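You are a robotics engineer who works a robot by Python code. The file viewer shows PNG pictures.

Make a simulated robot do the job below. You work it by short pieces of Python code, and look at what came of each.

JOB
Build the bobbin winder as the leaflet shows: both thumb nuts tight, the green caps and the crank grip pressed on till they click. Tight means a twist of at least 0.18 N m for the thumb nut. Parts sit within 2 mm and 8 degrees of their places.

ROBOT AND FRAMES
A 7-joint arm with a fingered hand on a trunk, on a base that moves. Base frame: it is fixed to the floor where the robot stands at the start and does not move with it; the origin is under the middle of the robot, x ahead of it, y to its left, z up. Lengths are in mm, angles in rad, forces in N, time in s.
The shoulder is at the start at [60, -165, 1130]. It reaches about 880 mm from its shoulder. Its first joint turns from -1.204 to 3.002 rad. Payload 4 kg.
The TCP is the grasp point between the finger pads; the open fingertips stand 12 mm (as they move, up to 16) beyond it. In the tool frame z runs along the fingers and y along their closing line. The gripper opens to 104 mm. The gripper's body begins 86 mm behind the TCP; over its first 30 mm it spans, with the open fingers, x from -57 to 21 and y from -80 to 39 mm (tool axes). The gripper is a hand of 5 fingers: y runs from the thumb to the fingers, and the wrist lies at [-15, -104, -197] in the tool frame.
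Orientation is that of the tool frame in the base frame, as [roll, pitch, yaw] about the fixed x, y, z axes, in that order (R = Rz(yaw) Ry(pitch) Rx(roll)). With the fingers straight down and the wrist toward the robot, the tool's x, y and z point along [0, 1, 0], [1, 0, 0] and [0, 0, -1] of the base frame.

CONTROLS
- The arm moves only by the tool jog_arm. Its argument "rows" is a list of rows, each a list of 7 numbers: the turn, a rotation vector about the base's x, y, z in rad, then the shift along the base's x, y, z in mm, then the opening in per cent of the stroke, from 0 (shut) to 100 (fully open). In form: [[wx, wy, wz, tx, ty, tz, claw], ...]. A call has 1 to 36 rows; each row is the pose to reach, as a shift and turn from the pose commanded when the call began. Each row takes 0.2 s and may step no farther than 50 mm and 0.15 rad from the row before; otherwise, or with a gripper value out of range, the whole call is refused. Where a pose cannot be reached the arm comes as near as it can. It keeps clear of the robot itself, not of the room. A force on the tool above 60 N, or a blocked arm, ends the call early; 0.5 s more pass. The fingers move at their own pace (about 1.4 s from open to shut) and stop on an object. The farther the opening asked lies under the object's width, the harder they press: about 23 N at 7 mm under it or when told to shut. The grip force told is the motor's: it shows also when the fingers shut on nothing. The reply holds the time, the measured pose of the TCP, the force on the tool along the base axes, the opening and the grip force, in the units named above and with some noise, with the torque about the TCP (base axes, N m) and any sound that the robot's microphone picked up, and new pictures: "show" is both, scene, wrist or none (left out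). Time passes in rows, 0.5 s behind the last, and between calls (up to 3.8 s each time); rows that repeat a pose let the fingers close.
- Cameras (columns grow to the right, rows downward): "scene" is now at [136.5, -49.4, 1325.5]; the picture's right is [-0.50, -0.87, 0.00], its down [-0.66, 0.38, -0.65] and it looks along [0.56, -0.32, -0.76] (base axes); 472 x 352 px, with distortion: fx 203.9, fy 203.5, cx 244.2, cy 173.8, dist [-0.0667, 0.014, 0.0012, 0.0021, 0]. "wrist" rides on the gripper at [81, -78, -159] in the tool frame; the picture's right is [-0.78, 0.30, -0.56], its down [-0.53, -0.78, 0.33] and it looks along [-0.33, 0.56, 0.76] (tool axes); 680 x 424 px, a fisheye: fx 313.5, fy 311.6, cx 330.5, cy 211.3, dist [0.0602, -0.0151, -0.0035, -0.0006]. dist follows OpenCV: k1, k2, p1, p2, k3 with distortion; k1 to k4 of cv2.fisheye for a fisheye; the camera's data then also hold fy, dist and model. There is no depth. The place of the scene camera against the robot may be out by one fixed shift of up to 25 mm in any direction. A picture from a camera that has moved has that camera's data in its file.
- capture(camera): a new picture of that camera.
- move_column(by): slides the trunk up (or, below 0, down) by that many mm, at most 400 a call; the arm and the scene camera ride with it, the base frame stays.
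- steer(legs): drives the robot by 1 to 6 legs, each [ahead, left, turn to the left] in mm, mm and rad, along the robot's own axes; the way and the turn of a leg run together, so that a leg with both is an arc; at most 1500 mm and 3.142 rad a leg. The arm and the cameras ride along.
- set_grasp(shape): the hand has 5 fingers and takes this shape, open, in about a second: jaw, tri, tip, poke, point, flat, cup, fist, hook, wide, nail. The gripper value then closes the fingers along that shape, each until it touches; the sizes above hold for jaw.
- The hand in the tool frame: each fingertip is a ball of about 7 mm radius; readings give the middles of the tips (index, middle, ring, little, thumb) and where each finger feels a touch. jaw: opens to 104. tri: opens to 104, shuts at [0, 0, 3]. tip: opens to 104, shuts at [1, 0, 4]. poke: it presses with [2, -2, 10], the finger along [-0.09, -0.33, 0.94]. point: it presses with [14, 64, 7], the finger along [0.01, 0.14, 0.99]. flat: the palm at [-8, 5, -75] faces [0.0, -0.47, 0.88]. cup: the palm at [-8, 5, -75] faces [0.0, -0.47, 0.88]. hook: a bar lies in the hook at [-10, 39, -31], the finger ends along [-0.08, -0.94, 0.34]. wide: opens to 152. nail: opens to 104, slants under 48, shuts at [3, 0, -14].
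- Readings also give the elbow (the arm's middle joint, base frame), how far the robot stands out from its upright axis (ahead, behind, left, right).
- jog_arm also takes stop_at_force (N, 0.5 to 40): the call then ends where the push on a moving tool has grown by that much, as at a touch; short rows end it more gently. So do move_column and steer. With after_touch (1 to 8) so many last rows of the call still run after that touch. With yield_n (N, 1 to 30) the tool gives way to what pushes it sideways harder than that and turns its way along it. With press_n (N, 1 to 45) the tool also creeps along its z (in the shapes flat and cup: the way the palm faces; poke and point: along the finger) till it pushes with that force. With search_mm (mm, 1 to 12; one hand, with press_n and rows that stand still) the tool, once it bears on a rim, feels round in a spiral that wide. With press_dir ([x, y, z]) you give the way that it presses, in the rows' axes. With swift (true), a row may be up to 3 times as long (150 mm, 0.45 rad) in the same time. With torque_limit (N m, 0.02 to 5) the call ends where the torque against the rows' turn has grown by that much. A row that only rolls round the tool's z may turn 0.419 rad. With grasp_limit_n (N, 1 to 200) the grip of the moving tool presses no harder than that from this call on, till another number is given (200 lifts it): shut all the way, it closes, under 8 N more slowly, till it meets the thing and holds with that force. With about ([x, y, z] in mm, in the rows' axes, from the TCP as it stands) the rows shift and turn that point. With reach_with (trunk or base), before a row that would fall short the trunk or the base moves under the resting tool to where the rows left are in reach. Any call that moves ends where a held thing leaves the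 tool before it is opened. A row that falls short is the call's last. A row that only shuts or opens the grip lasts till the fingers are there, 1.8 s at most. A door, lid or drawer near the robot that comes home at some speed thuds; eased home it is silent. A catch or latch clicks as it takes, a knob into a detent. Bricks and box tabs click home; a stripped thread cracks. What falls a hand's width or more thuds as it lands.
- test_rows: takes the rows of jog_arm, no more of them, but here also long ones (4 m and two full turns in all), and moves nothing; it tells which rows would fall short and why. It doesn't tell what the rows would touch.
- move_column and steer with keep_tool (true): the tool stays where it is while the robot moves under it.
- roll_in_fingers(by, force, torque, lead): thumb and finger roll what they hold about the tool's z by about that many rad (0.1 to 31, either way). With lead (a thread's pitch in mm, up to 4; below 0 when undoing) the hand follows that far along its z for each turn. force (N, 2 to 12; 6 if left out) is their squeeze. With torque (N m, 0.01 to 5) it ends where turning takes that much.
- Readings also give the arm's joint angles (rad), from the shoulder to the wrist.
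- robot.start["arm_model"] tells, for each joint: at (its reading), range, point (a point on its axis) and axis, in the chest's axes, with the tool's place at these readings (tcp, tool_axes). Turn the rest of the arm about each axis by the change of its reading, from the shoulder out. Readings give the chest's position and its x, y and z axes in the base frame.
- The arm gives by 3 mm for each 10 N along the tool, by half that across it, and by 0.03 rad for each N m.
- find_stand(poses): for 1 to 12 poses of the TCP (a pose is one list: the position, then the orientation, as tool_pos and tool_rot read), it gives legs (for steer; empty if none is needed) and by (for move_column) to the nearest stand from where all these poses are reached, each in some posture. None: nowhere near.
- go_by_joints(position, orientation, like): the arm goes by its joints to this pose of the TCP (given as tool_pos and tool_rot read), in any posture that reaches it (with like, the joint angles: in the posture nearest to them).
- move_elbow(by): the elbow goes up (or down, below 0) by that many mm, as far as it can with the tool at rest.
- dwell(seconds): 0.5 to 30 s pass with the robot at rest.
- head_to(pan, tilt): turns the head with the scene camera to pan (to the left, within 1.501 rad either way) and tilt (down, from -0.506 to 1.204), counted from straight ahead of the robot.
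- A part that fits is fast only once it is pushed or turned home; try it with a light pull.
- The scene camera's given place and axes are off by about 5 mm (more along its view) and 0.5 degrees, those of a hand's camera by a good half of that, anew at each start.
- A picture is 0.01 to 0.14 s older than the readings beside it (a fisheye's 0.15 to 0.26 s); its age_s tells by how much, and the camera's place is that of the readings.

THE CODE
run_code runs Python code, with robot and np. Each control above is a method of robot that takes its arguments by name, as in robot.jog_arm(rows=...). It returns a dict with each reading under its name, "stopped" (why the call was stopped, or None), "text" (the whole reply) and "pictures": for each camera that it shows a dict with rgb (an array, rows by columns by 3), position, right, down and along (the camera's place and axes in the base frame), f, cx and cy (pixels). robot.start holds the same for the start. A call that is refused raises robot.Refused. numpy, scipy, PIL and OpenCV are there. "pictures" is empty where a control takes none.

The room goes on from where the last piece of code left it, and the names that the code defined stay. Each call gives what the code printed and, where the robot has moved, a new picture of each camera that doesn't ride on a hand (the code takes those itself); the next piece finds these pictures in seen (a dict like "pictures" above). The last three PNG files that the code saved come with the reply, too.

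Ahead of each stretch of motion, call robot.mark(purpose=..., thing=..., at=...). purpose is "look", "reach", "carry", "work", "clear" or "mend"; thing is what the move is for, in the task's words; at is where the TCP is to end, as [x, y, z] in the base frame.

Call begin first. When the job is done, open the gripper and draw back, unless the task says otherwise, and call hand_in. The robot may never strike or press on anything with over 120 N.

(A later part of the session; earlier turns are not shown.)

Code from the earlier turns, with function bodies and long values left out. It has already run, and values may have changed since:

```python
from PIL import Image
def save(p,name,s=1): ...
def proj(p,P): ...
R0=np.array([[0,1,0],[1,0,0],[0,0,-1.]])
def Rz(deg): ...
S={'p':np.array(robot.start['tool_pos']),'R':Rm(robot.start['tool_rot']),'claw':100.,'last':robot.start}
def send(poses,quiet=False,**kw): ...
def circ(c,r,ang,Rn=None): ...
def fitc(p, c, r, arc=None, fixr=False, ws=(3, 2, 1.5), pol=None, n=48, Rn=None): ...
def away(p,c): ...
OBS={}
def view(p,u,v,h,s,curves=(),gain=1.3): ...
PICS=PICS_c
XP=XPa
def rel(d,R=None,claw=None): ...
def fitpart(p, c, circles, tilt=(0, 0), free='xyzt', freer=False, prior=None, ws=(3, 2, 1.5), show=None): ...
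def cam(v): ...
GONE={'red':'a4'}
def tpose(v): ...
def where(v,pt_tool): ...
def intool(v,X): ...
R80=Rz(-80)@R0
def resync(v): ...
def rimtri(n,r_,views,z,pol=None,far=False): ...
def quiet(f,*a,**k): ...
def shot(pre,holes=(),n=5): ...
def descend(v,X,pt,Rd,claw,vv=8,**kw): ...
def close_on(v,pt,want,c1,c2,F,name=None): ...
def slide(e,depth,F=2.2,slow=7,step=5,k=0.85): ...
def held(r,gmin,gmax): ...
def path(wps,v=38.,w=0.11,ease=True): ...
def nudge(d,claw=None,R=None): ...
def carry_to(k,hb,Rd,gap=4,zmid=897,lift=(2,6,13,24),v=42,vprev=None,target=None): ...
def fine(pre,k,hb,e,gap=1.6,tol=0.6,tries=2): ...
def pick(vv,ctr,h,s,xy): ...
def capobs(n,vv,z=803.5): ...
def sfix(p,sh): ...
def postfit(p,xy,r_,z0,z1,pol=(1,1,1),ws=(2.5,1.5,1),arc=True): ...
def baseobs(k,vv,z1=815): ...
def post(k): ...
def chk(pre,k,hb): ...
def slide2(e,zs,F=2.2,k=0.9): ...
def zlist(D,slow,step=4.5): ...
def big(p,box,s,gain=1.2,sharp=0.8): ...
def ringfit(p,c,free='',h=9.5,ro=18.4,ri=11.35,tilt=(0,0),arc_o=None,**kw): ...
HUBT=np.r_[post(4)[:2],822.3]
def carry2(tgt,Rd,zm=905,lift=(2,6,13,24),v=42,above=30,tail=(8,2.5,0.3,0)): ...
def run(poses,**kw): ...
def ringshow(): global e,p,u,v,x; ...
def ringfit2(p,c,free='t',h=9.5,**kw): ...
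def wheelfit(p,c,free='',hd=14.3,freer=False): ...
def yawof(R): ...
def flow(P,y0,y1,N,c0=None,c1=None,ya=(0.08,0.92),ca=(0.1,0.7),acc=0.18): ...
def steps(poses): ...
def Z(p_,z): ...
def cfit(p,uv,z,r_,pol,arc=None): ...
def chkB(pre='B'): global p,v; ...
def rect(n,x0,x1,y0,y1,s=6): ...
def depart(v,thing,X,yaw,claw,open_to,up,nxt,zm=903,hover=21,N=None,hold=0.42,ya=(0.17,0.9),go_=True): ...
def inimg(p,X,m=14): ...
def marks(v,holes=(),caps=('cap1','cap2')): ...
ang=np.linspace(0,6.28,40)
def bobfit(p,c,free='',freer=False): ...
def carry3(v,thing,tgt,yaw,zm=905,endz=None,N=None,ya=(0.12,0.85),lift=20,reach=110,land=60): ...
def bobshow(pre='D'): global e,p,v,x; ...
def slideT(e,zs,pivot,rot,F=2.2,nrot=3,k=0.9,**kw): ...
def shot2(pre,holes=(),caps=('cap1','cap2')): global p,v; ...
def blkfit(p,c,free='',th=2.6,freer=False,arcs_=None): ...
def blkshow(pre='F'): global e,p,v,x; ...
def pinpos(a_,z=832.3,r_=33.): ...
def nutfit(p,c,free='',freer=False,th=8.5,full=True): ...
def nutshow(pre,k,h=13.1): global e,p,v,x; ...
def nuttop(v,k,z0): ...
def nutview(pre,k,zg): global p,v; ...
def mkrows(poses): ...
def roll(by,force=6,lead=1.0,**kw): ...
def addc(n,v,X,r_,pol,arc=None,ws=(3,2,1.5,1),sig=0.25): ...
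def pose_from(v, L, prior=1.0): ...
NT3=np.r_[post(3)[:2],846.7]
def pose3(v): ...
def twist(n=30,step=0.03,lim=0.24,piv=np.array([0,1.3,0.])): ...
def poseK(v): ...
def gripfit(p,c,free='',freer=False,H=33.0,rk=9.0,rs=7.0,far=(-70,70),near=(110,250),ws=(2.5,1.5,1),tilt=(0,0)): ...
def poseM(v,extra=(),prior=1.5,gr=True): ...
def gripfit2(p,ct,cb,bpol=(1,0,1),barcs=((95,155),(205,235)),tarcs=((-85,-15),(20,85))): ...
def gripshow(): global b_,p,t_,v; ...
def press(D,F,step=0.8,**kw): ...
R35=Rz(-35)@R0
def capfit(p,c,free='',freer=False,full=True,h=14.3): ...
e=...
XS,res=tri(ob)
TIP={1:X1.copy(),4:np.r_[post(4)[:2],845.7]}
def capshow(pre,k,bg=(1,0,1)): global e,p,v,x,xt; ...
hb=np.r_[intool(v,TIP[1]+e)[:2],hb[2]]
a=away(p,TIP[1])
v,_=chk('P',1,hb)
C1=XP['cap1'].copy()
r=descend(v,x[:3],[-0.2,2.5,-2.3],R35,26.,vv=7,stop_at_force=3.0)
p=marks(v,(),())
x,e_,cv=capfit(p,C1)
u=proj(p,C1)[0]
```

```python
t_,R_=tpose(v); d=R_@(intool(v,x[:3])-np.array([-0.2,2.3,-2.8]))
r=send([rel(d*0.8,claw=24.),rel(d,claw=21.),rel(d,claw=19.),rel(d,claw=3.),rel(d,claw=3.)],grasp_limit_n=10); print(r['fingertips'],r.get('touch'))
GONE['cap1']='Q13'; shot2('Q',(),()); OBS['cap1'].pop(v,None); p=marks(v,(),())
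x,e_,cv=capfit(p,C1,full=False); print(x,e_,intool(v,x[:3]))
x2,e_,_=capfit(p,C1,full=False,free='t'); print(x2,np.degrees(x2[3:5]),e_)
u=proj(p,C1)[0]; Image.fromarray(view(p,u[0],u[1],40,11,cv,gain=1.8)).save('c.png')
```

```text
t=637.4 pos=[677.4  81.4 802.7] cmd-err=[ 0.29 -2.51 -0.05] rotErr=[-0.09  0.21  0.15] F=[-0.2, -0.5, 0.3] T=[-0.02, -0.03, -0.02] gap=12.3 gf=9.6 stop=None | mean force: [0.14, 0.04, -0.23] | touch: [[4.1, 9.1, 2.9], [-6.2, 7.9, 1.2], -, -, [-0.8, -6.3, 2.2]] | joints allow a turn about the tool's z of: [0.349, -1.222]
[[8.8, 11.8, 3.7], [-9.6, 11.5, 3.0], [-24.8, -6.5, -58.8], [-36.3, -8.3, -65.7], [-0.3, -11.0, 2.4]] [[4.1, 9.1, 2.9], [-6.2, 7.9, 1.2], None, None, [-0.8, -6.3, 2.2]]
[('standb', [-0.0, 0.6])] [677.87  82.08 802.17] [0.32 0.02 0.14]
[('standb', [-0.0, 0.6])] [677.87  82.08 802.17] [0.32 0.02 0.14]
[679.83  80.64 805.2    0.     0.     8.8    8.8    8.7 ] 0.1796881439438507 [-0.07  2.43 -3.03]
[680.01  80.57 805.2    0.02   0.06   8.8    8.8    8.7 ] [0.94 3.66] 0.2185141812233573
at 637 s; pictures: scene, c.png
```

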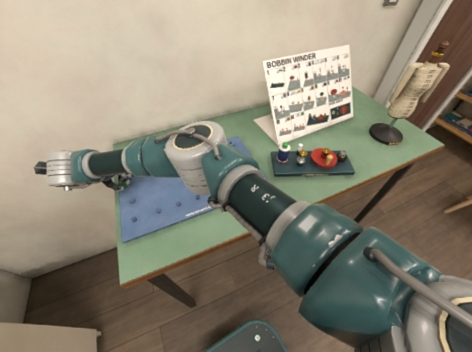

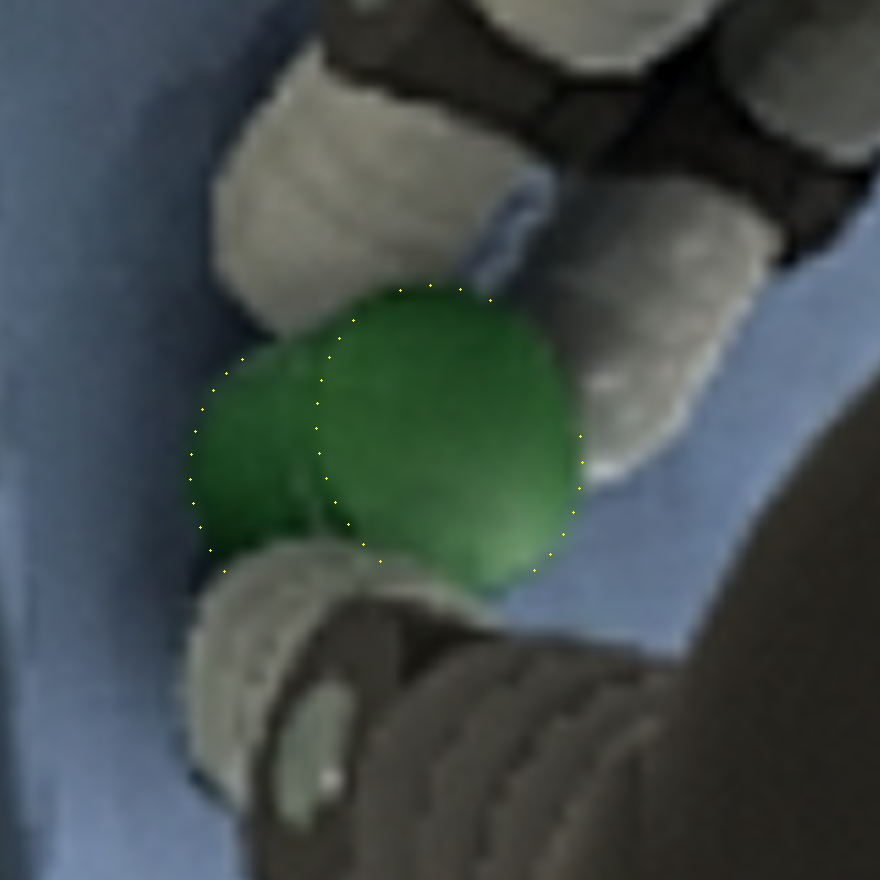

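```python
hb=intool(v,x[:3])+[0,0,14.3]; TIP[4]=np.r_[post(4)[:2],845.7]
r=carry3(v,'second green cap',TIP[4]+[0,0,4.5]-R80@hb,-80,zm=903,endz=846.0,land=75); print(r['fingertips'])
capshow('R',4,bg=(1,0,1)); save(PICS[v],'w.png',2)
```

```text
33 (np.float64(35.908746113586346), np.float64(0.03750986695345639))
t=644.7 pos=[ 410.5 -606.5  861. ] cmd-err=[-0.82  1.36 -0.47] rotErr=[-0.17  0.09 -0.32] F=[0.7, 0.1, 0.3] T=[0.01, 0.0, 0.02] gap=10.9 gf=10.0 stop=None | touch: [[5.0, 8.2, 3.0], [-5.6, 8.2, 2.2], -, -, [0.3, -7.1, 2.4]] | joints allow a turn about the tool's z of: [2.269, -1.047]
[[7.5, 12.3, 3.2], [-9.8, 10.6, 4.0], [-24.9, -4.0, -65.9], [-36.6, -4.9, -70.2], [-0.3, -11.0, 2.4]]
R11 part-post [-1.32  0.7   4.36] n 19
level fit [-1.5   0.48  4.02] 0.14 [-0.34  2.75 -3.03] | tilt fit foot [-1.56  0.71  4.03] [1.3 0.5] 0.14
bobbin [ -0.11   0.5  -11.4 ] 0.29
at 645 s; pictures: scene, c.png, w.png
```

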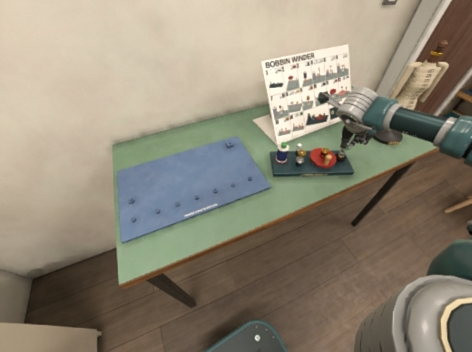

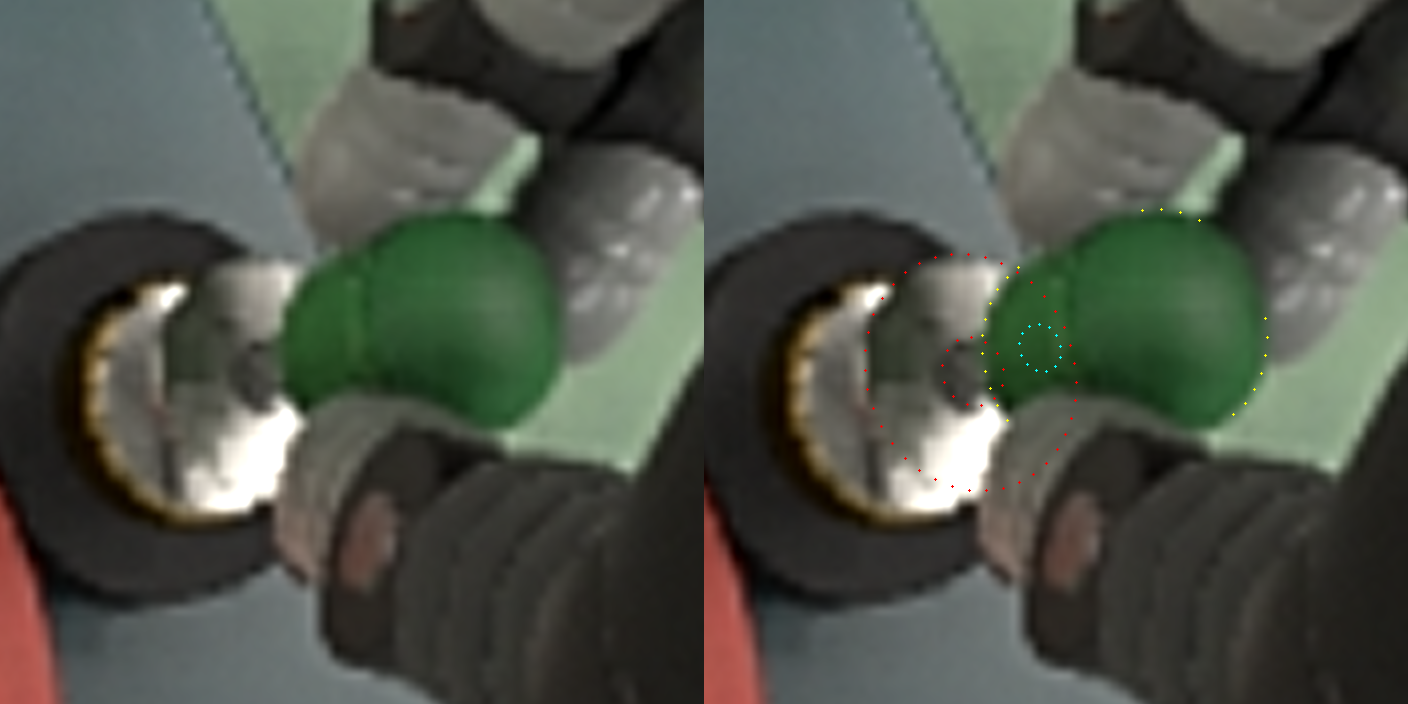

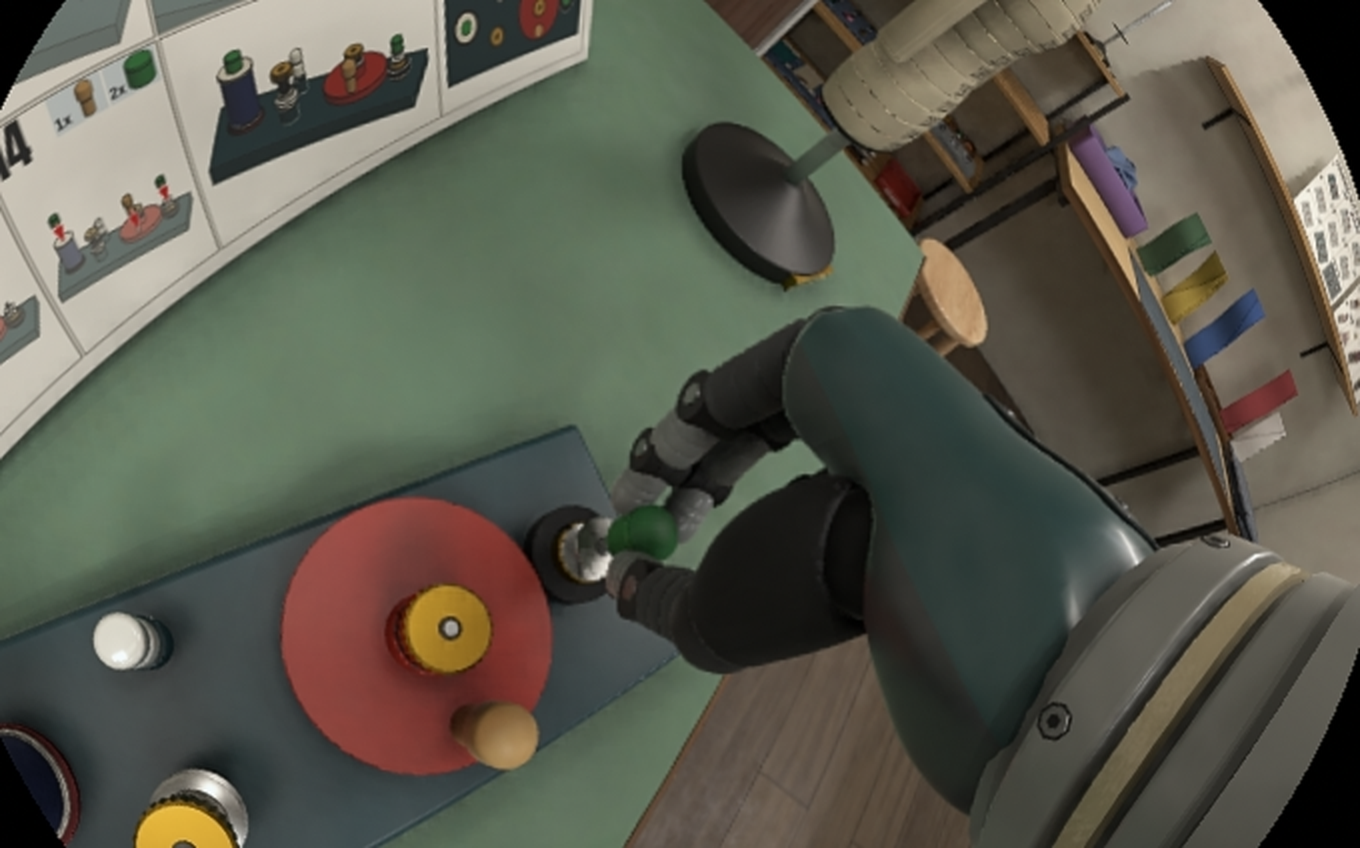

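```python
hb=np.r_[intool(v,TIP[4]+e)[:2],hb[2]]
zs=[-0.6,-1.8,-3.0,-4.0,-4.9,-5.8,-6.8,-8,-10,-12,-13.3,-14.3]
r=slide2(np.array([-1.2,0.6]),zs,F=4.0,k=1.0); print(r.get('heard')); capshow('R',4)
```

```text
t=647.3 pos=[ 412.2 -607.9  856.1] cmd-err=[0. 0. 0.] rotErr=[0. 0. 0.] F=[0.2, 0.2, 1.4] T=[-0.02, 0.0, 0.04] gap=11.6 gf=10.0 stop=stopped in row 10: the force on the tool changed by as much as was asked; the commanded pose now lies on the row's line, as far along as the tool got | touch: [[4.5, 7.9, 2.7], [-5.9, 8.7, 2.7], -, -, [-1.1, -7.3, 2.1]] | joints allow a turn about the tool's z of: [2.094, -1.047] | stopped in row 10: the force on the tool changed by as much as was asked; the commanded pose now lies on the row's line, as far along as the tool got
[[8.0, 11.0, 5.1], [-9.8, 10.6, 4.0], [-24.9, -4.0, -65.9], [-36.6, -4.9, -70.2], [-0.5, -12.1, 2.0]]
None
R12 part-post [ 0.37  0.22 -0.99] n 18
level fit [-0.11 -0.19 -1.33] 0.39 [-0.9   2.92 -3.03] | tilt fit foot [ 0.9   0.82 -1.21] [ 5.2 -5.2] 0.23
bobbin [ -0.02   0.53 -11.4 ] 0.19
at 647 s; pictures: scene, c.png
```

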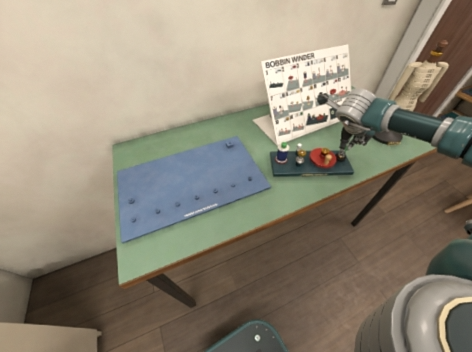

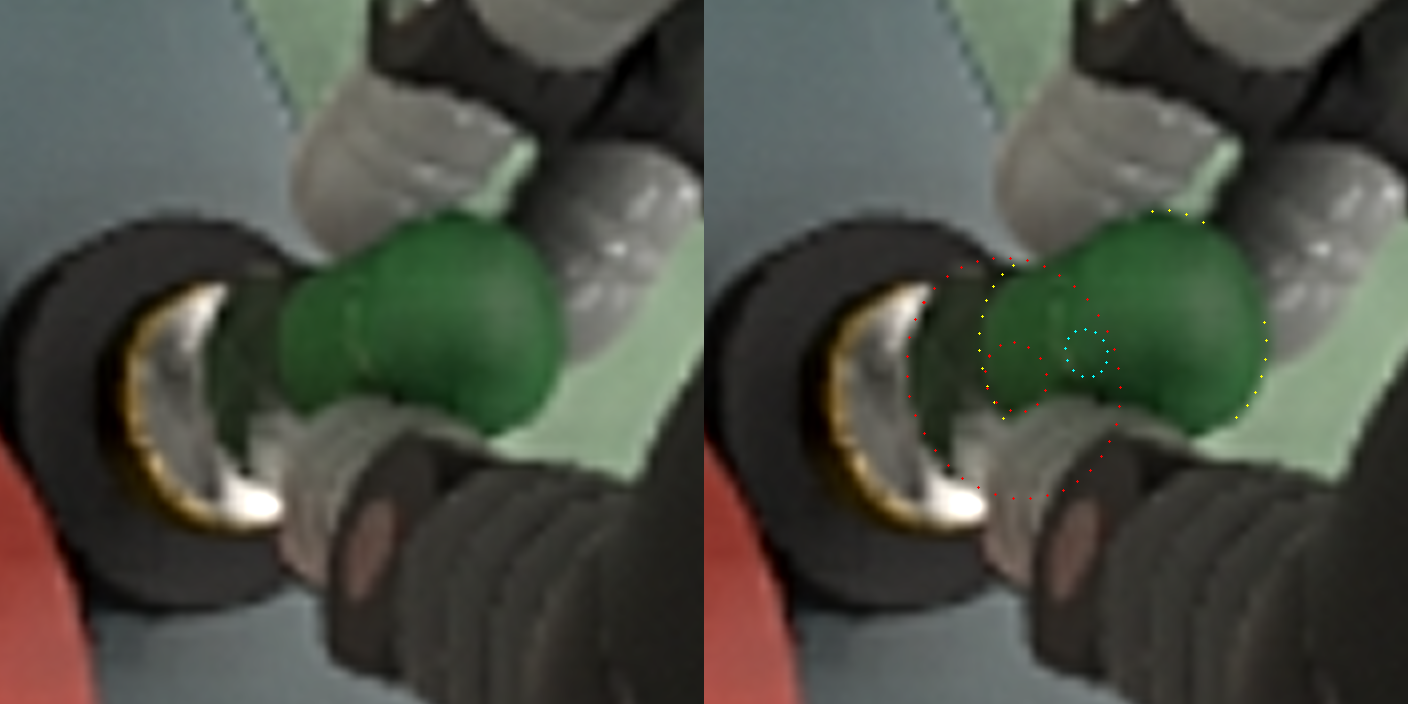

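```python
robot.mark(purpose='work',thing='green cap on the bobbin spindle',at=[412.0,-608.0,845.5])
r=send([rel([0,0,0])]*3,press_n=4,search_mm=1.5,grasp_limit_n=13); print(r.get('heard'),r['fingertips']); capshow('R',4,bg=None)
```

```text
t=657.0 pos=[ 411.8 -608.2  845.8] cmd-err=[0. 0. 0.] rotErr=[0. 0. 0.] F=[-0.3, 1.4, 1.4] T=[0.0, 0.01, 0.02] gap=12.5 gf=13.3 stop=stopped in row 3: it sank and bears again, or is held from two sides; the commanded pose is now the measured one | mean force: [0.07, -0.12, 1.77] | touch: [[5.8, 8.0, 2.6], [-5.6, 8.0, 3.8], -, -, [-0.7, -6.7, 2.4]] | joints allow a turn about the tool's z of: [2.094, -1.047] | the tool went since the first touch: [-0.5, -1.5, -10.1] | stopped in row 3: it sank and bears again, or is held from two sides; the commanded pose is now the measured one
None [[9.4, 10.9, 2.8], [-9.8, 10.6, 4.0], [-24.9, -4.0, -65.9], [-36.6, -4.9, -70.2], [-0.5, -12.1, 2.0]]
R13 part-post [ -1.1   -0.69 -10.93] n 18
level fit [ -0.97  -1.63 -11.27] 0.31 [-0.43  3.54 -3.03] | tilt fit foot [ -0.44  -0.66 -11.05] [ 8.  -5.9] 0.2
bobbin [ -0.55  -0.09 -11.4 ] 0.1
at 657 s; pictures: scene, c.png
```

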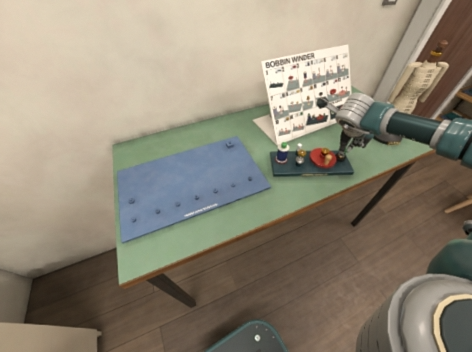

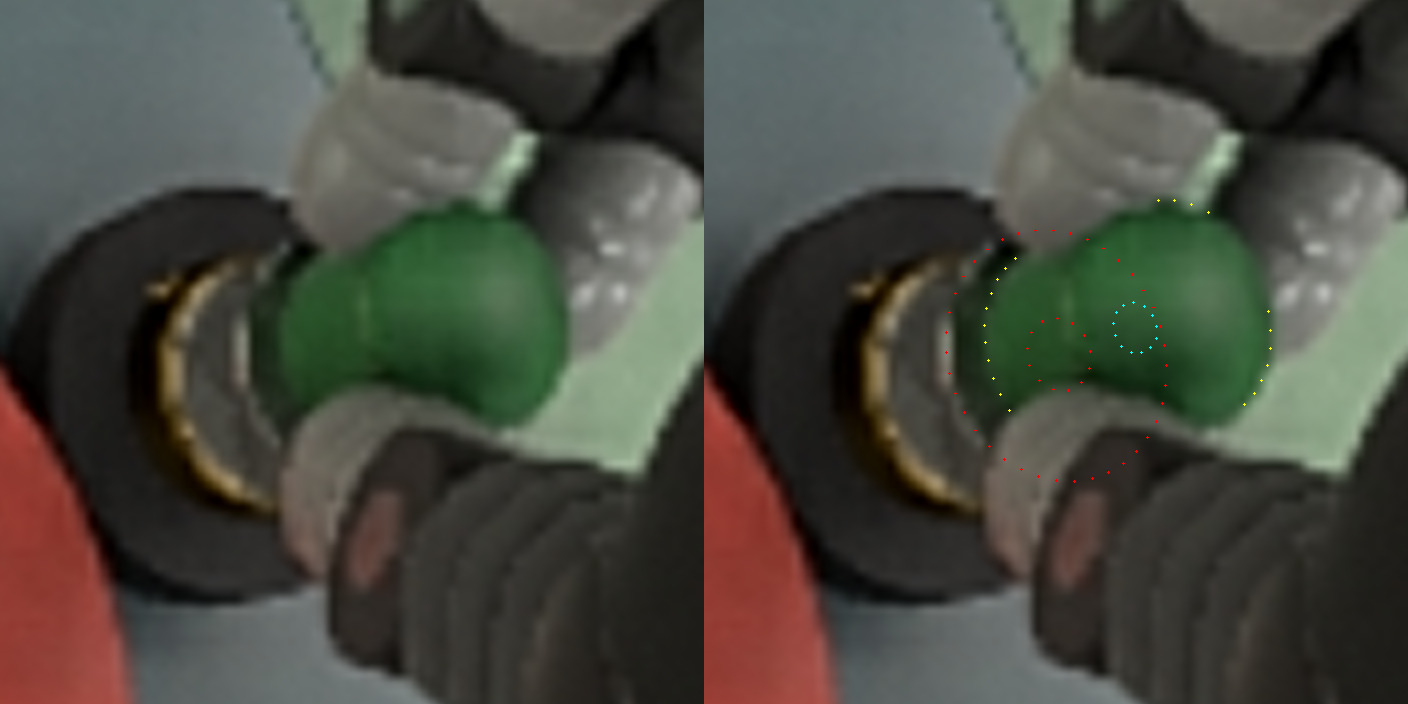

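```python
r=press(11,15,grasp_limit_n=16); print(r.get('touch')); capshow('R',4,bg=None)
```

```text
t=660.6 pos=[ 409.5 -606.9  839.9] cmd-err=[0. 0. 0.] rotErr=[0. 0. 0.] F=[-7.9, 8.1, 5.9] T=[0.05, 0.29, -0.03] gap=5.2 gf=16.4 stop=stopped in row 13: the force on the tool changed by as much as was asked; the commanded pose now lies on the row's line, as far along as the tool got | touch: [[9.7, 10.0, 7.3], -, -, -, -] | joints allow a turn about the tool's z of: [2.094, -1.047] | stopped in row 13: the force on the tool changed by as much as was asked; the commanded pose now lies on the row's line, as far along as the tool got
{'time': 660.6, 'tool_pos': [409.5, -606.9, 839.9], 'force': [-7.9, 8.1, 5.9], 'torque': [0.05, 0.29, -0.03], 'finger_gap': 5.2, 'gripper_force': 16.4, 'fingertips': [[10.2, 9.9, 3.7], [-8.6, 0.9, -0.1], [-24.9, -4.0, -65.9], [-37.4, -6.8, -70.8], [-0.1, -5.2, 1.0]], "joints allow a turn about the tool's z of": [2.094, -1.047], 'stopped in row 13': "the force on the tool changed by as much as was asked; the commanded pose now lies on the row's line, as far along as the tool got"}
[[9.7, 10.0, 7.3], None, None, None, None]
R14 part-post [ -2.86  -0.25 -15.99] n 16
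level fit [ -2.07  -1.03 -16.32] 0.47 [ 0.25  3.52 -3.03] | tilt fit foot [ -0.4   -0.32 -15.84] [13.2 -6.9] 0.31
bobbin [ -0.73  -0.62 -11.4 ] 0.37
at 663 s; pictures: scene, c.png
```

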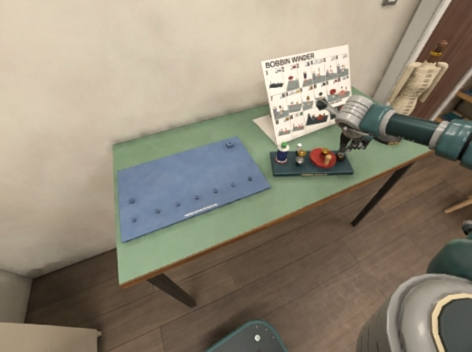

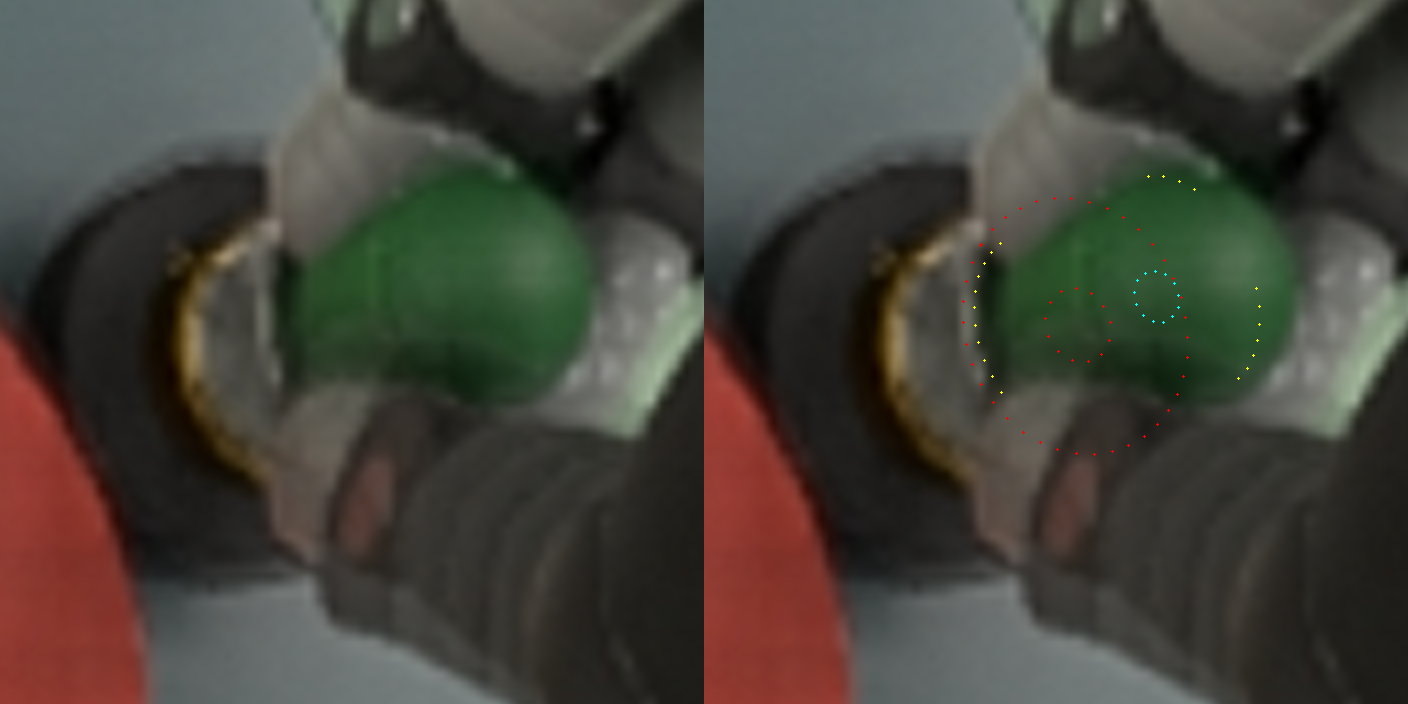

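```python
v,_=chk('R',4,hb); p=cam(v); print(tpose(v)[0])
T4=np.r_[TIP[4][:2],834.5]; u=proj(p,T4+[0,0,6])[0]
cvs=[(proj(p,circ(T4,8.8,ang)),'yellow'),(proj(p,circ(T4+[0,0,14.3],8.8,ang)),'yellow'),(proj(p,circ(T4-[0,0,0.2],10.4,ang)),'red'),(proj(p,circ(HUBT,11,ang)),'cyan')]
Image.fromarray(np.hstack([view(p,u[0],u[1],55,7,[],gain=1.6),view(p,u[0],u[1],55,7,cvs,gain=1.6)])).save('c.png'); save(PICS[v],'w.png',2)
```

```text
R15 part-post [ -2.59  -0.73 -16.05] n 16
[ 409.05 -608.33  840.58]
at 663 s; pictures: c.png, w.png
```

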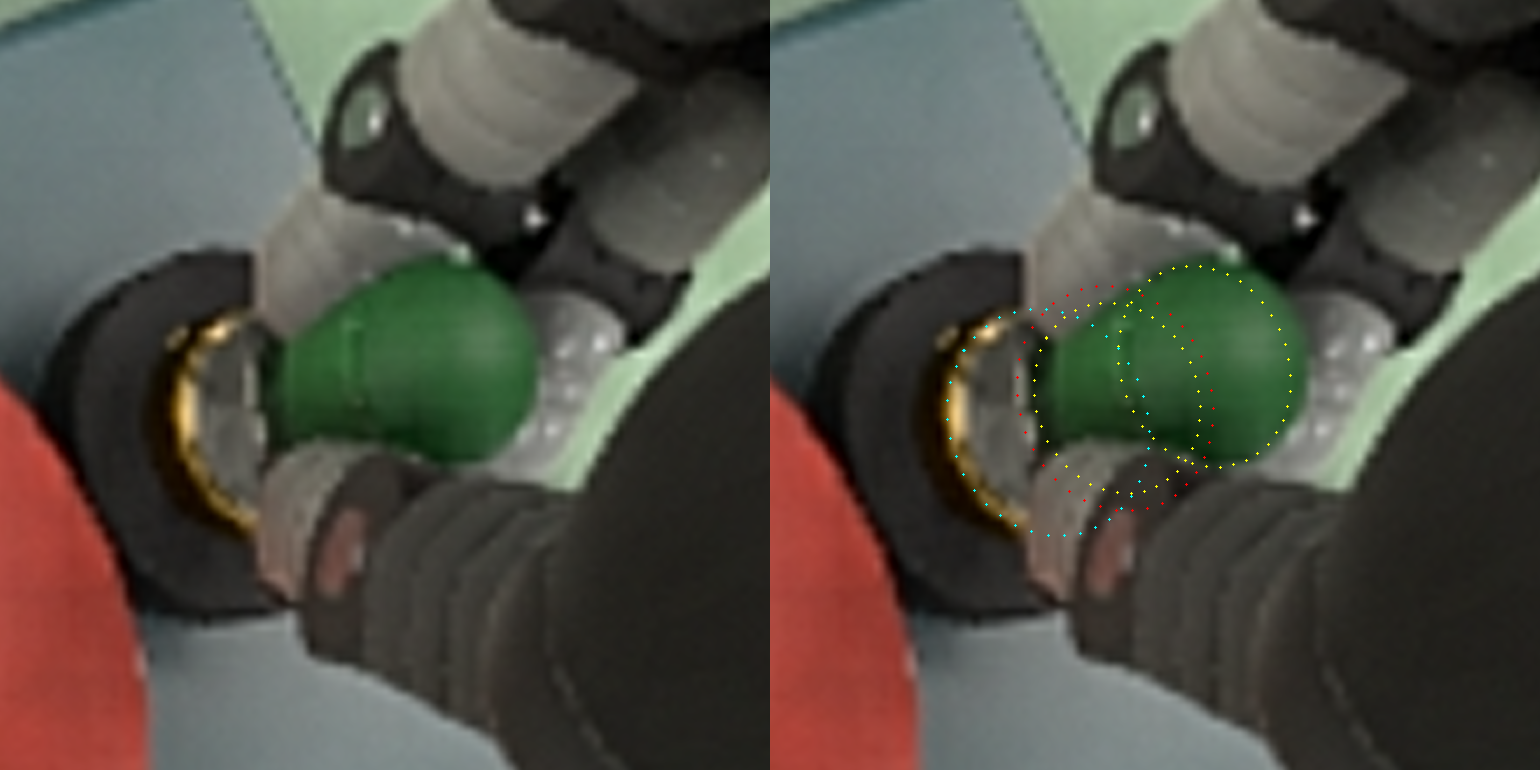

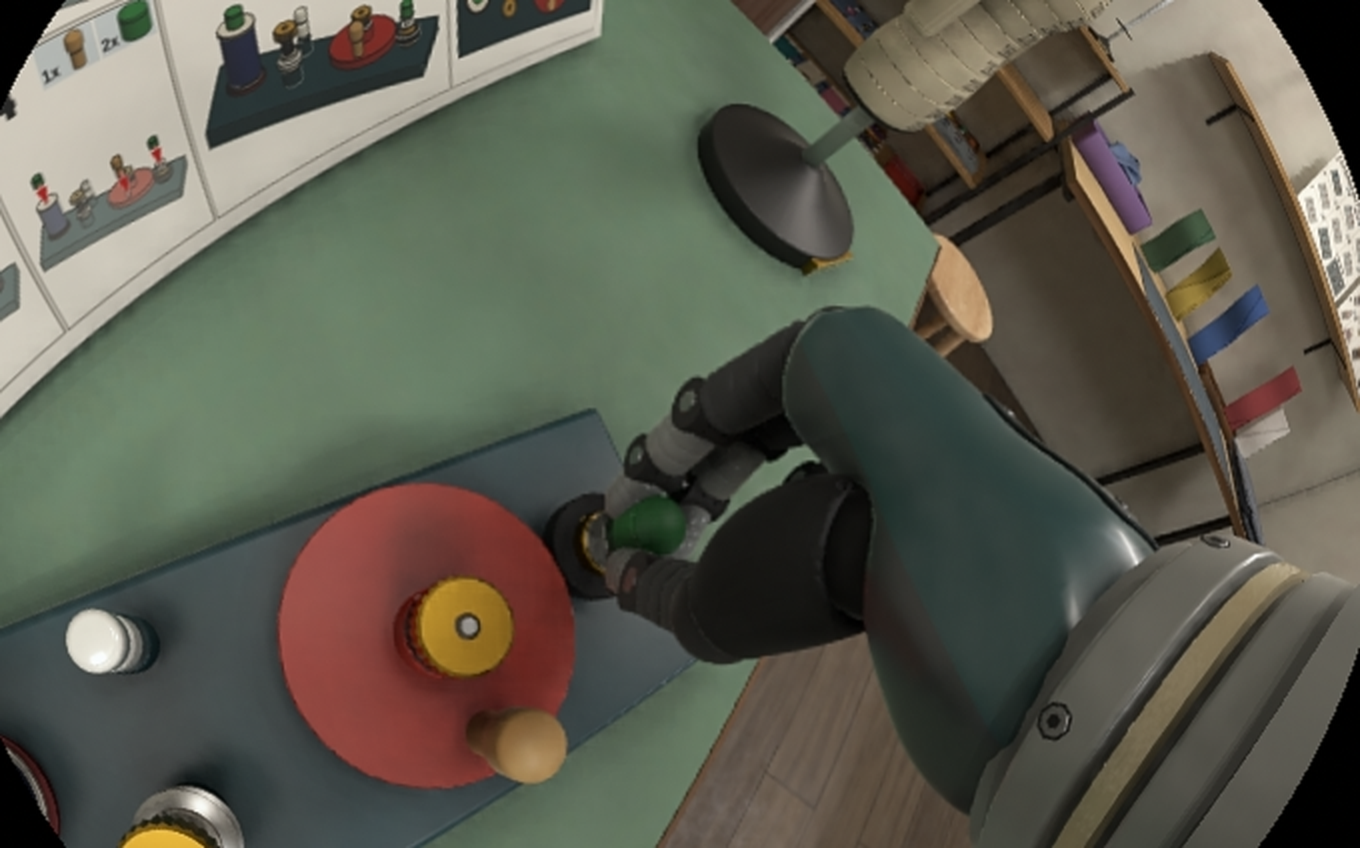

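```python
robot.mark(purpose='mend',thing='green cap on the bobbin spindle',at=[411.0,-608.0,872.0])
r=send([rel([0,0,0],claw=36.)]); print(r.get('heard'),r['fingertips'],r.get('touch'))
v,_=chk('R',4,hb); p=cam(v); print(tpose(v)[0]); a=away(p,T4)
def capz(p,k,z0):
    a=away(p,TIP[k]); c0=np.r_[TIP[k][:2],z0+14.3]
    x,e_,cv=fitpart(p,c0,[(0,8.8,[(a-80,a+75)],(1,-0.6,0.7))],free='',ws=(4,3,2,1.5,1)); d=x[:3]-c0; ar=np.radians(a); dv=np.array([np.cos(ar),np.sin(ar)]); cp=p['position']-c0
    dz=(d[:2]@dv)*cp[2]/np.hypot(*cp[:2]); print('cap foot z',round(z0+dz,2),'side',round(float(d[0]*dv[1]-d[1]*dv[0]),2),round(e_,2)); return z0+dz,cv
zc,cv=capz(p,4,836.); capz(cam('P18'),1,860.5)
c,rr,e=fitc(p,HUBT,11,arc=[(a+180,70)],fixr=True,ws=(2,1.5,1),pol=(-1,-1,1)); print('hub',c-HUBT,e)
c,rr,e=fitc(p,NT3,12.2,fixr=True,ws=(2,1.5,1),pol=(0,-1,1)); print('nut',c-NT3,e)
u=proj(p,T4+[0,0,6])[0]
cvs=cv+[(proj(p,circ(T4-[0,0,0.2],10.4,ang)),'red'),(proj(p,circ(HUBT,11,ang)),'cyan')]
Image.fromarray(np.hstack([view(p,u[0],u[1],55,7,[],gain=1.6),view(p,u[0],u[1],55,7,cvs,gain=1.6)])).save('c.png')
```

```text
t=665.2 pos=[ 410.1 -609.4  841.3] cmd-err=[ 0.6 -2.5  1.4] rotErr=[0. 0. 0.] F=[-0.4, 0.7, -0.1] T=[0.01, -0.03, 0.0] gap=35.2 gf=0.2 stop=None | mean force: [-0.07, 0.53, 0.34] | joints allow a turn about the tool's z of: [2.094, -1.047]
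None [[9.1, 26.0, 3.8], [-8.8, 26.4, 4.3], [-25.1, -6.5, -55.5], [-37.7, -7.8, -61.6], [-0.7, -26.4, 3.6]] None
R16 part-post [ -2.41  -1.59 -15.53] n 15
[ 409.24 -609.21  841.11]
cap foot z 836.71 side -0.18 0.14
cap foot z 860.3 side -0.22 0.2
hub [0.51 0.39 0.  ] 0.17305454388164365
nut [0.03 0.16 0.  ] 0.11316784450547603
at 665 s; pictures: scene, c.png
```

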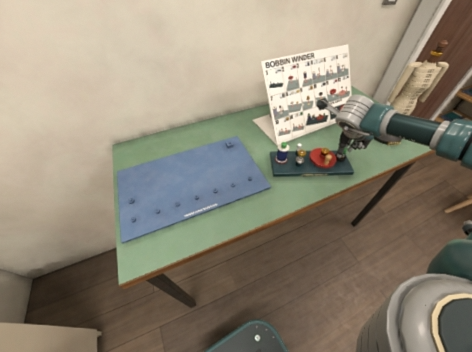

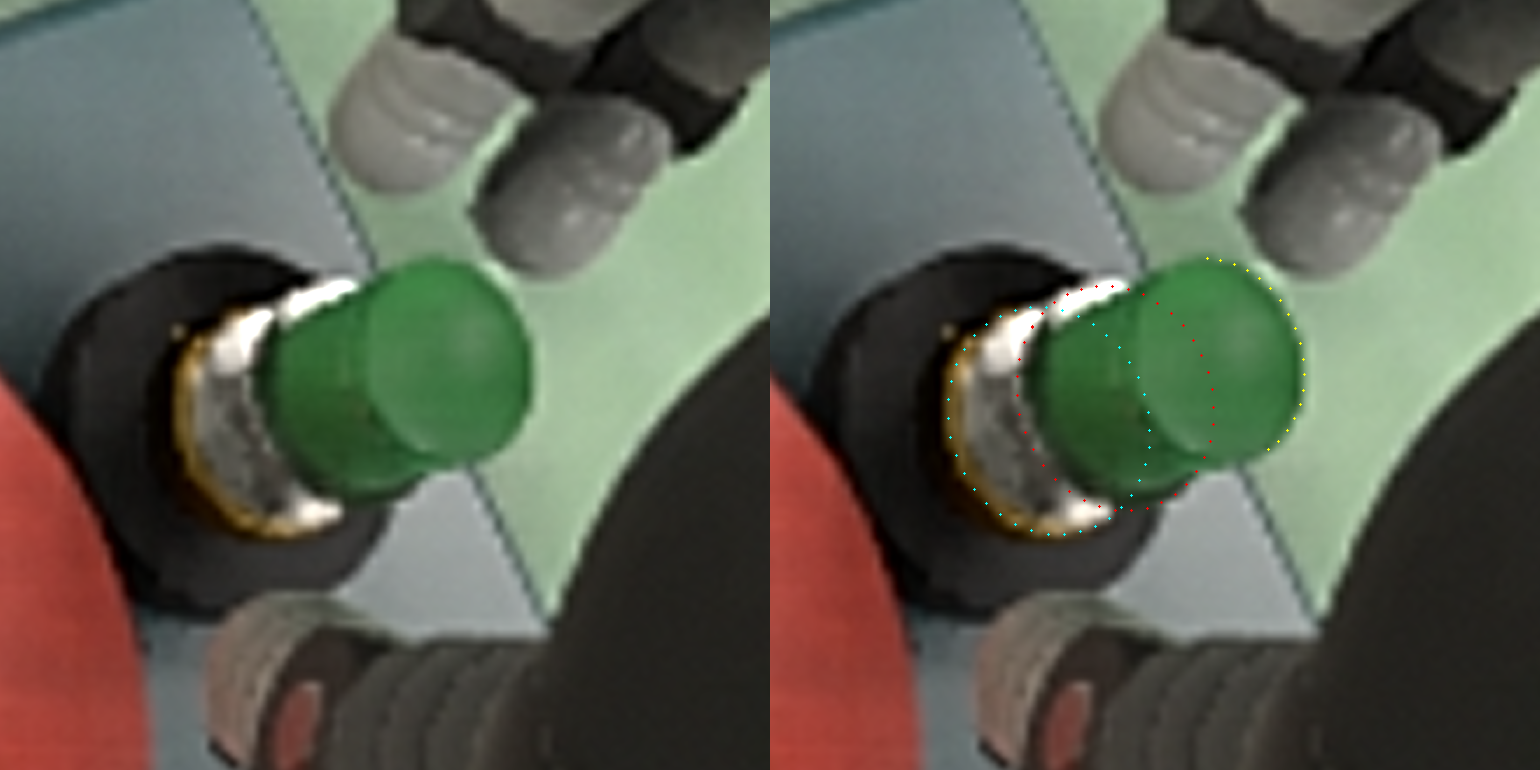

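```python
resync(v); CT=np.r_[TIP[4][:2],853.0]; tgt=np.r_[(CT-R80@np.array([1.7,-1.8,0]))[:2],872.]
P0=S['p'].copy(); r=send([(P0+(tgt-P0)*np.array([a_,a_,b_]),R80,36.) for a_,b_ in ((0,.15),(0.1,.45),(.5,.78),(.95,.96),(1,1))],quiet=True)
r=robot.set_grasp(shape='poke'); S['last']=r; S['claw']=100.; print(r['fingertips'],r['force'],r['finger_gap'],r.get('heard'))
v,_=chk('R',4,hb); p=cam(v); print(tpose(v)[0],intool(v,CT))
tipb=where(v,np.array(r['fingertips'][0])+[-0.3,0.8,-2])
u=proj(p,CT)[0]; Image.fromarray(view(p,u[0]+15,u[1],75,6,[(proj(p,CT),'red'),(proj(p,tipb),'cyan'),(proj(p,np.linspace(tipb,tipb-[0,0,20],5)),'yellow')],gain=1.6)).save('c.png')
```

```text
[[2.2, 1.9, 4.1], [-8.6, -4.2, -45.1], [-25.4, -6.6, -49.9], [-38.7, -8.2, -56.7], [13.2, 0.5, -35.9]] [0.4, 0.9, 0.4] 0.2 None
R17 part-post [ 0.42 -4.31 12.22] n 20
[ 412.08 -611.95  868.87] [-0.06 -1.77 15.86]
at 669 s; pictures: scene, c.png
```

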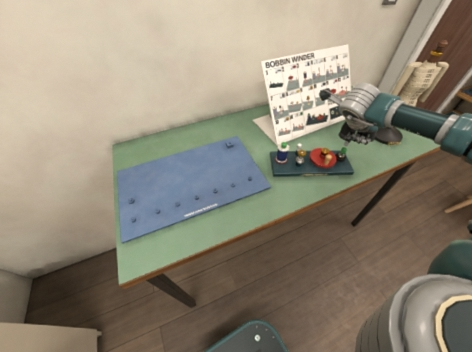

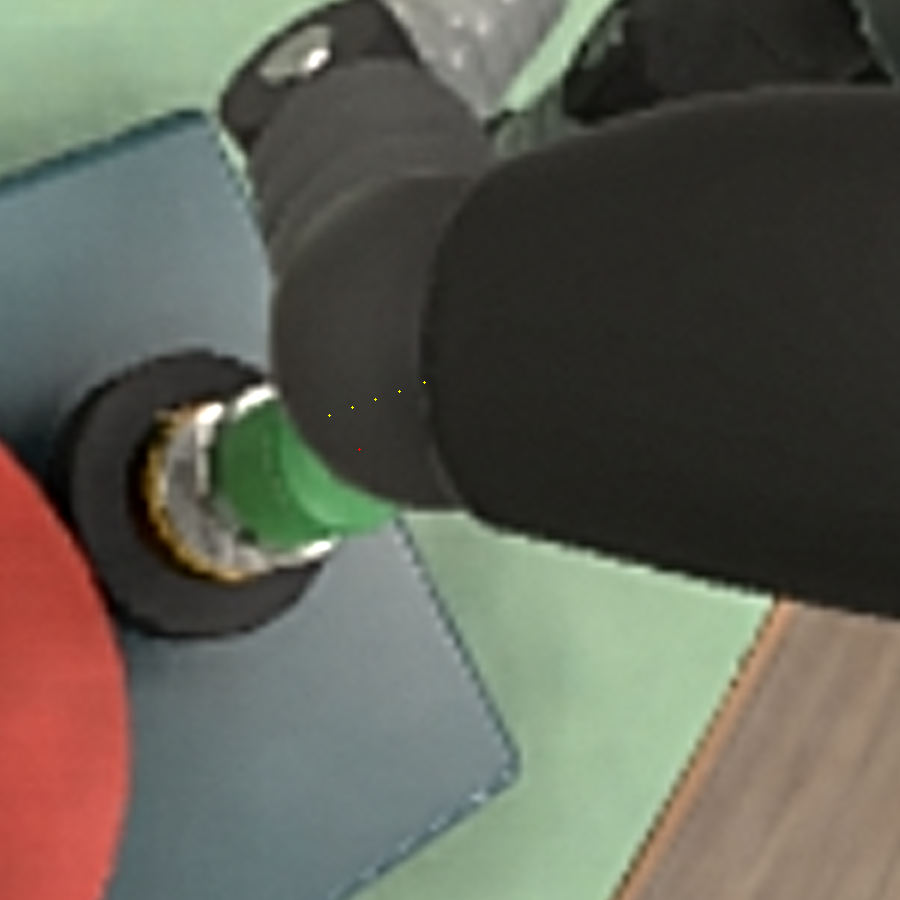

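```python
robot.mark(purpose='work',thing='green cap on the bobbin spindle',at=[410.0,-609.0,860.0])
t_,R_=tpose(v); d=R_@np.r_[intool(v,CT)[:2]-[1.8,1.2],0]; print(d)
zs=[1,2.5,4,5.2,6.2,7.2,8.2,9.2,10.2,11.2,12.2,13.2,14.2,15.2,16.2,17.2,18.2,19.2,20.2]
r=send([rel(d*min(1,(i+1)/2)+[0,0,-z]) for i,z in enumerate(zs)],stop_at_force=20); print(r.get('heard'),r['fingertips'],r.get('touch'))
v,_=chk('R',4,hb); p=cam(v); print(tpose(v)[0],intool(v,CT))
u=proj(p,T4+[0,0,6])[0]
cvs=[(proj(p,circ(np.r_[T4[:2],835.3],8.7,ang)),'yellow'),(proj(p,circ(T4-[0,0,0.2],10.4,ang)),'red'),(proj(p,circ(HUBT,11,ang)),'cyan')]
Image.fromarray(np.hstack([view(p,u[0],u[1],50,7,[],gain=1.6),view(p,u[0],u[1],50,7,cvs,gain=1.6)])).save('c.png')
```

```text
[-2.33  2.62  0.  ]
t=673.1 pos=[ 412.5 -611.2  860.8] cmd-err=[0. 0. 0.] rotErr=[0. 0. 0.] F=[-0.2, 0.4, 2.7] T=[0.01, -0.01, 0.0] gap=0.2 gf=0.1 stop=stopped in row 19: the force on the tool changed by as much as was asked; the commanded pose now lies on the row's line, as far along as the tool got | touch: [[0.2, 3.7, 9.9], -, -, -, -] | joints allow a turn about the tool's z of: [2.094, -1.047] | heard: snap | stopped in row 19: the force on the tool changed by as much as was asked; the commanded pose now lies on the row's line, as far along as the tool got
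snap [[2.2, 1.9, 4.1], [-8.7, -3.8, -47.1], [-25.1, -6.4, -55.7], [-37.3, -7.8, -60.7], [5.9, -3.3, -41.8]] [[0.2, 3.7, 9.9], None, None, None, None]
R18 part-post [ 0.77 -4.08  2.86] n 20
[ 412.2  -611.64  859.47] [-0.38 -1.52  6.45]
at 673 s; pictures: scene, c.png
```

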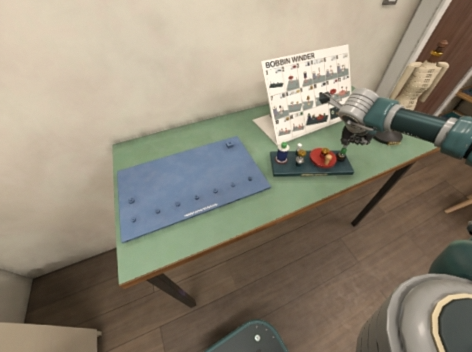

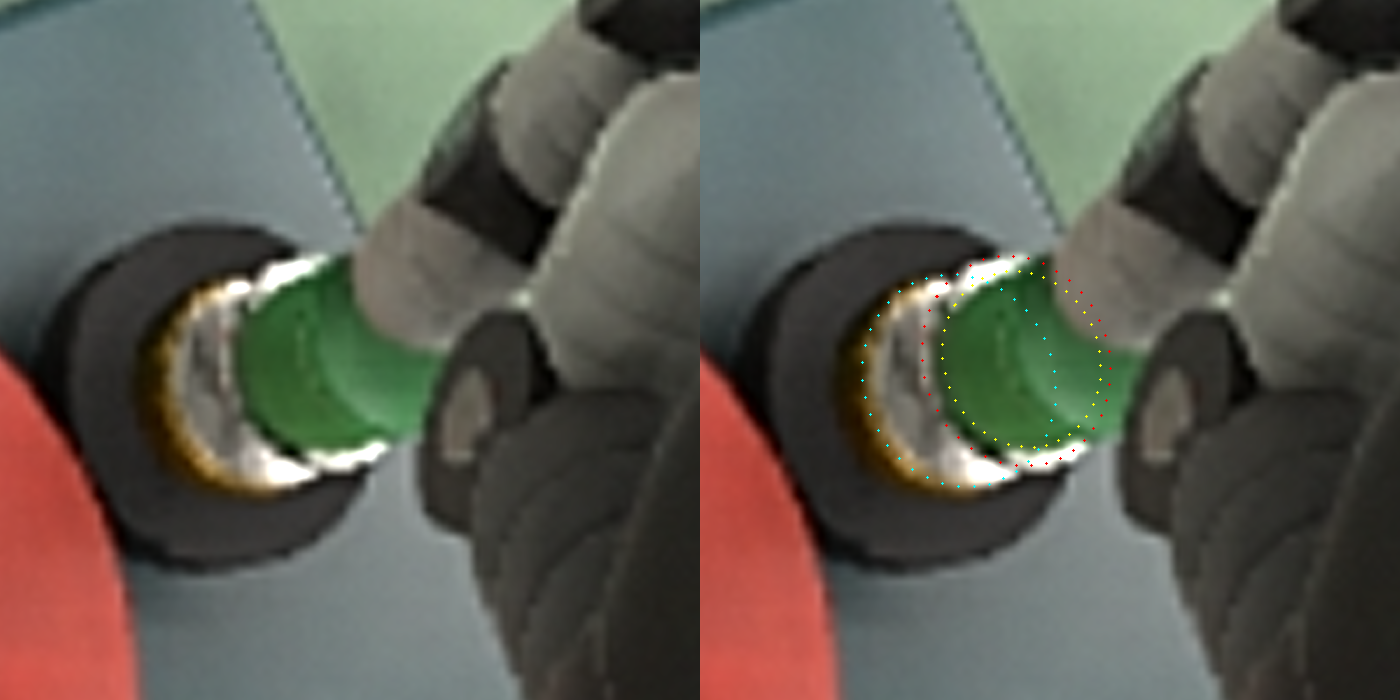

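```python
robot.mark(purpose='reach',thing='green cap on the bobbin spindle',at=[411.2,-609.8,847.0])
off=S['p']-tpose(v)[0]; print(off)
CR=np.r_[TIP[4][:2],849.6]; tg=CR-R80@np.array([0.4,0.6,-2.6])
resync(v)
r=send([(np.r_[tg[:2],z]*1.0,R80,100.) if z>863 else rel([0,0,2.5]) for z in (862,867,871,872)],quiet=True)
r=robot.set_grasp(shape='tip'); S['last']=r; S['claw']=100.; print(r['fingertips'],r['force'],r.get('heard'))
r=send([(np.r_[tg[:2],z],R80,float(cl)) for z,cl in ((872,80),(871,62),(869,46),(864,34),(857,30),(851,29),(847.6,29),(847,29))],stop_at_force=4); print(r['fingertips'])
v,_=chk('R',4,hb); p=cam(v); print(tpose(v)[0],intool(v,CR)); zc,cv=capz(p,4,835.3)
u=proj(p,T4+[0,0,6])[0]
cvs=cv+[(proj(p,circ(np.r_[T4[:2],835.3],8.7,ang)),'yellow'),(proj(p,circ(HUBT,11,ang)),'cyan')]
Image.fromarray(np.hstack([view(p,u[0],u[1],50,7,[],gain=1.6),view(p,u[0],u[1],50,7,cvs,gain=1.6)])).save('c.png')
```

```text
[0.3  0.44 1.33]
[[0.5, 54.8, 2.4], [-8.7, -3.8, -47.1], [-25.1, -6.4, -55.7], [-37.3, -7.8, -60.7], [0.8, -55.9, 3.3]] [0.3, -0.1, -1.0] None
t=677.8 pos=[ 409.6 -610.5  846.9] cmd-err=[-1.57 -0.76 -0.1 ] rotErr=[0.03 0.01 0.31] F=[-0.2, -1.1, 0.5] T=[-0.02, 0.02, -0.01] gap=31.1 gf=0.0 stop=None | joints allow a turn about the tool's z of: [2.094, -1.047]
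[[-0.3, 22.3, 4.0], [-8.7, -3.8, -47.1], [-25.3, -7.3, -54.4], [-37.3, -7.8, -60.7], [-0.2, -22.3, 2.5]]
R19 part-post [-0.94 -2.88 -9.8 ] n 18
[ 410.64 -610.54  846.84] [ 1.06 -0.09 -2.76]
cap foot z 835.19 side 0.3 0.13
at 678 s; pictures: scene, c.png
```

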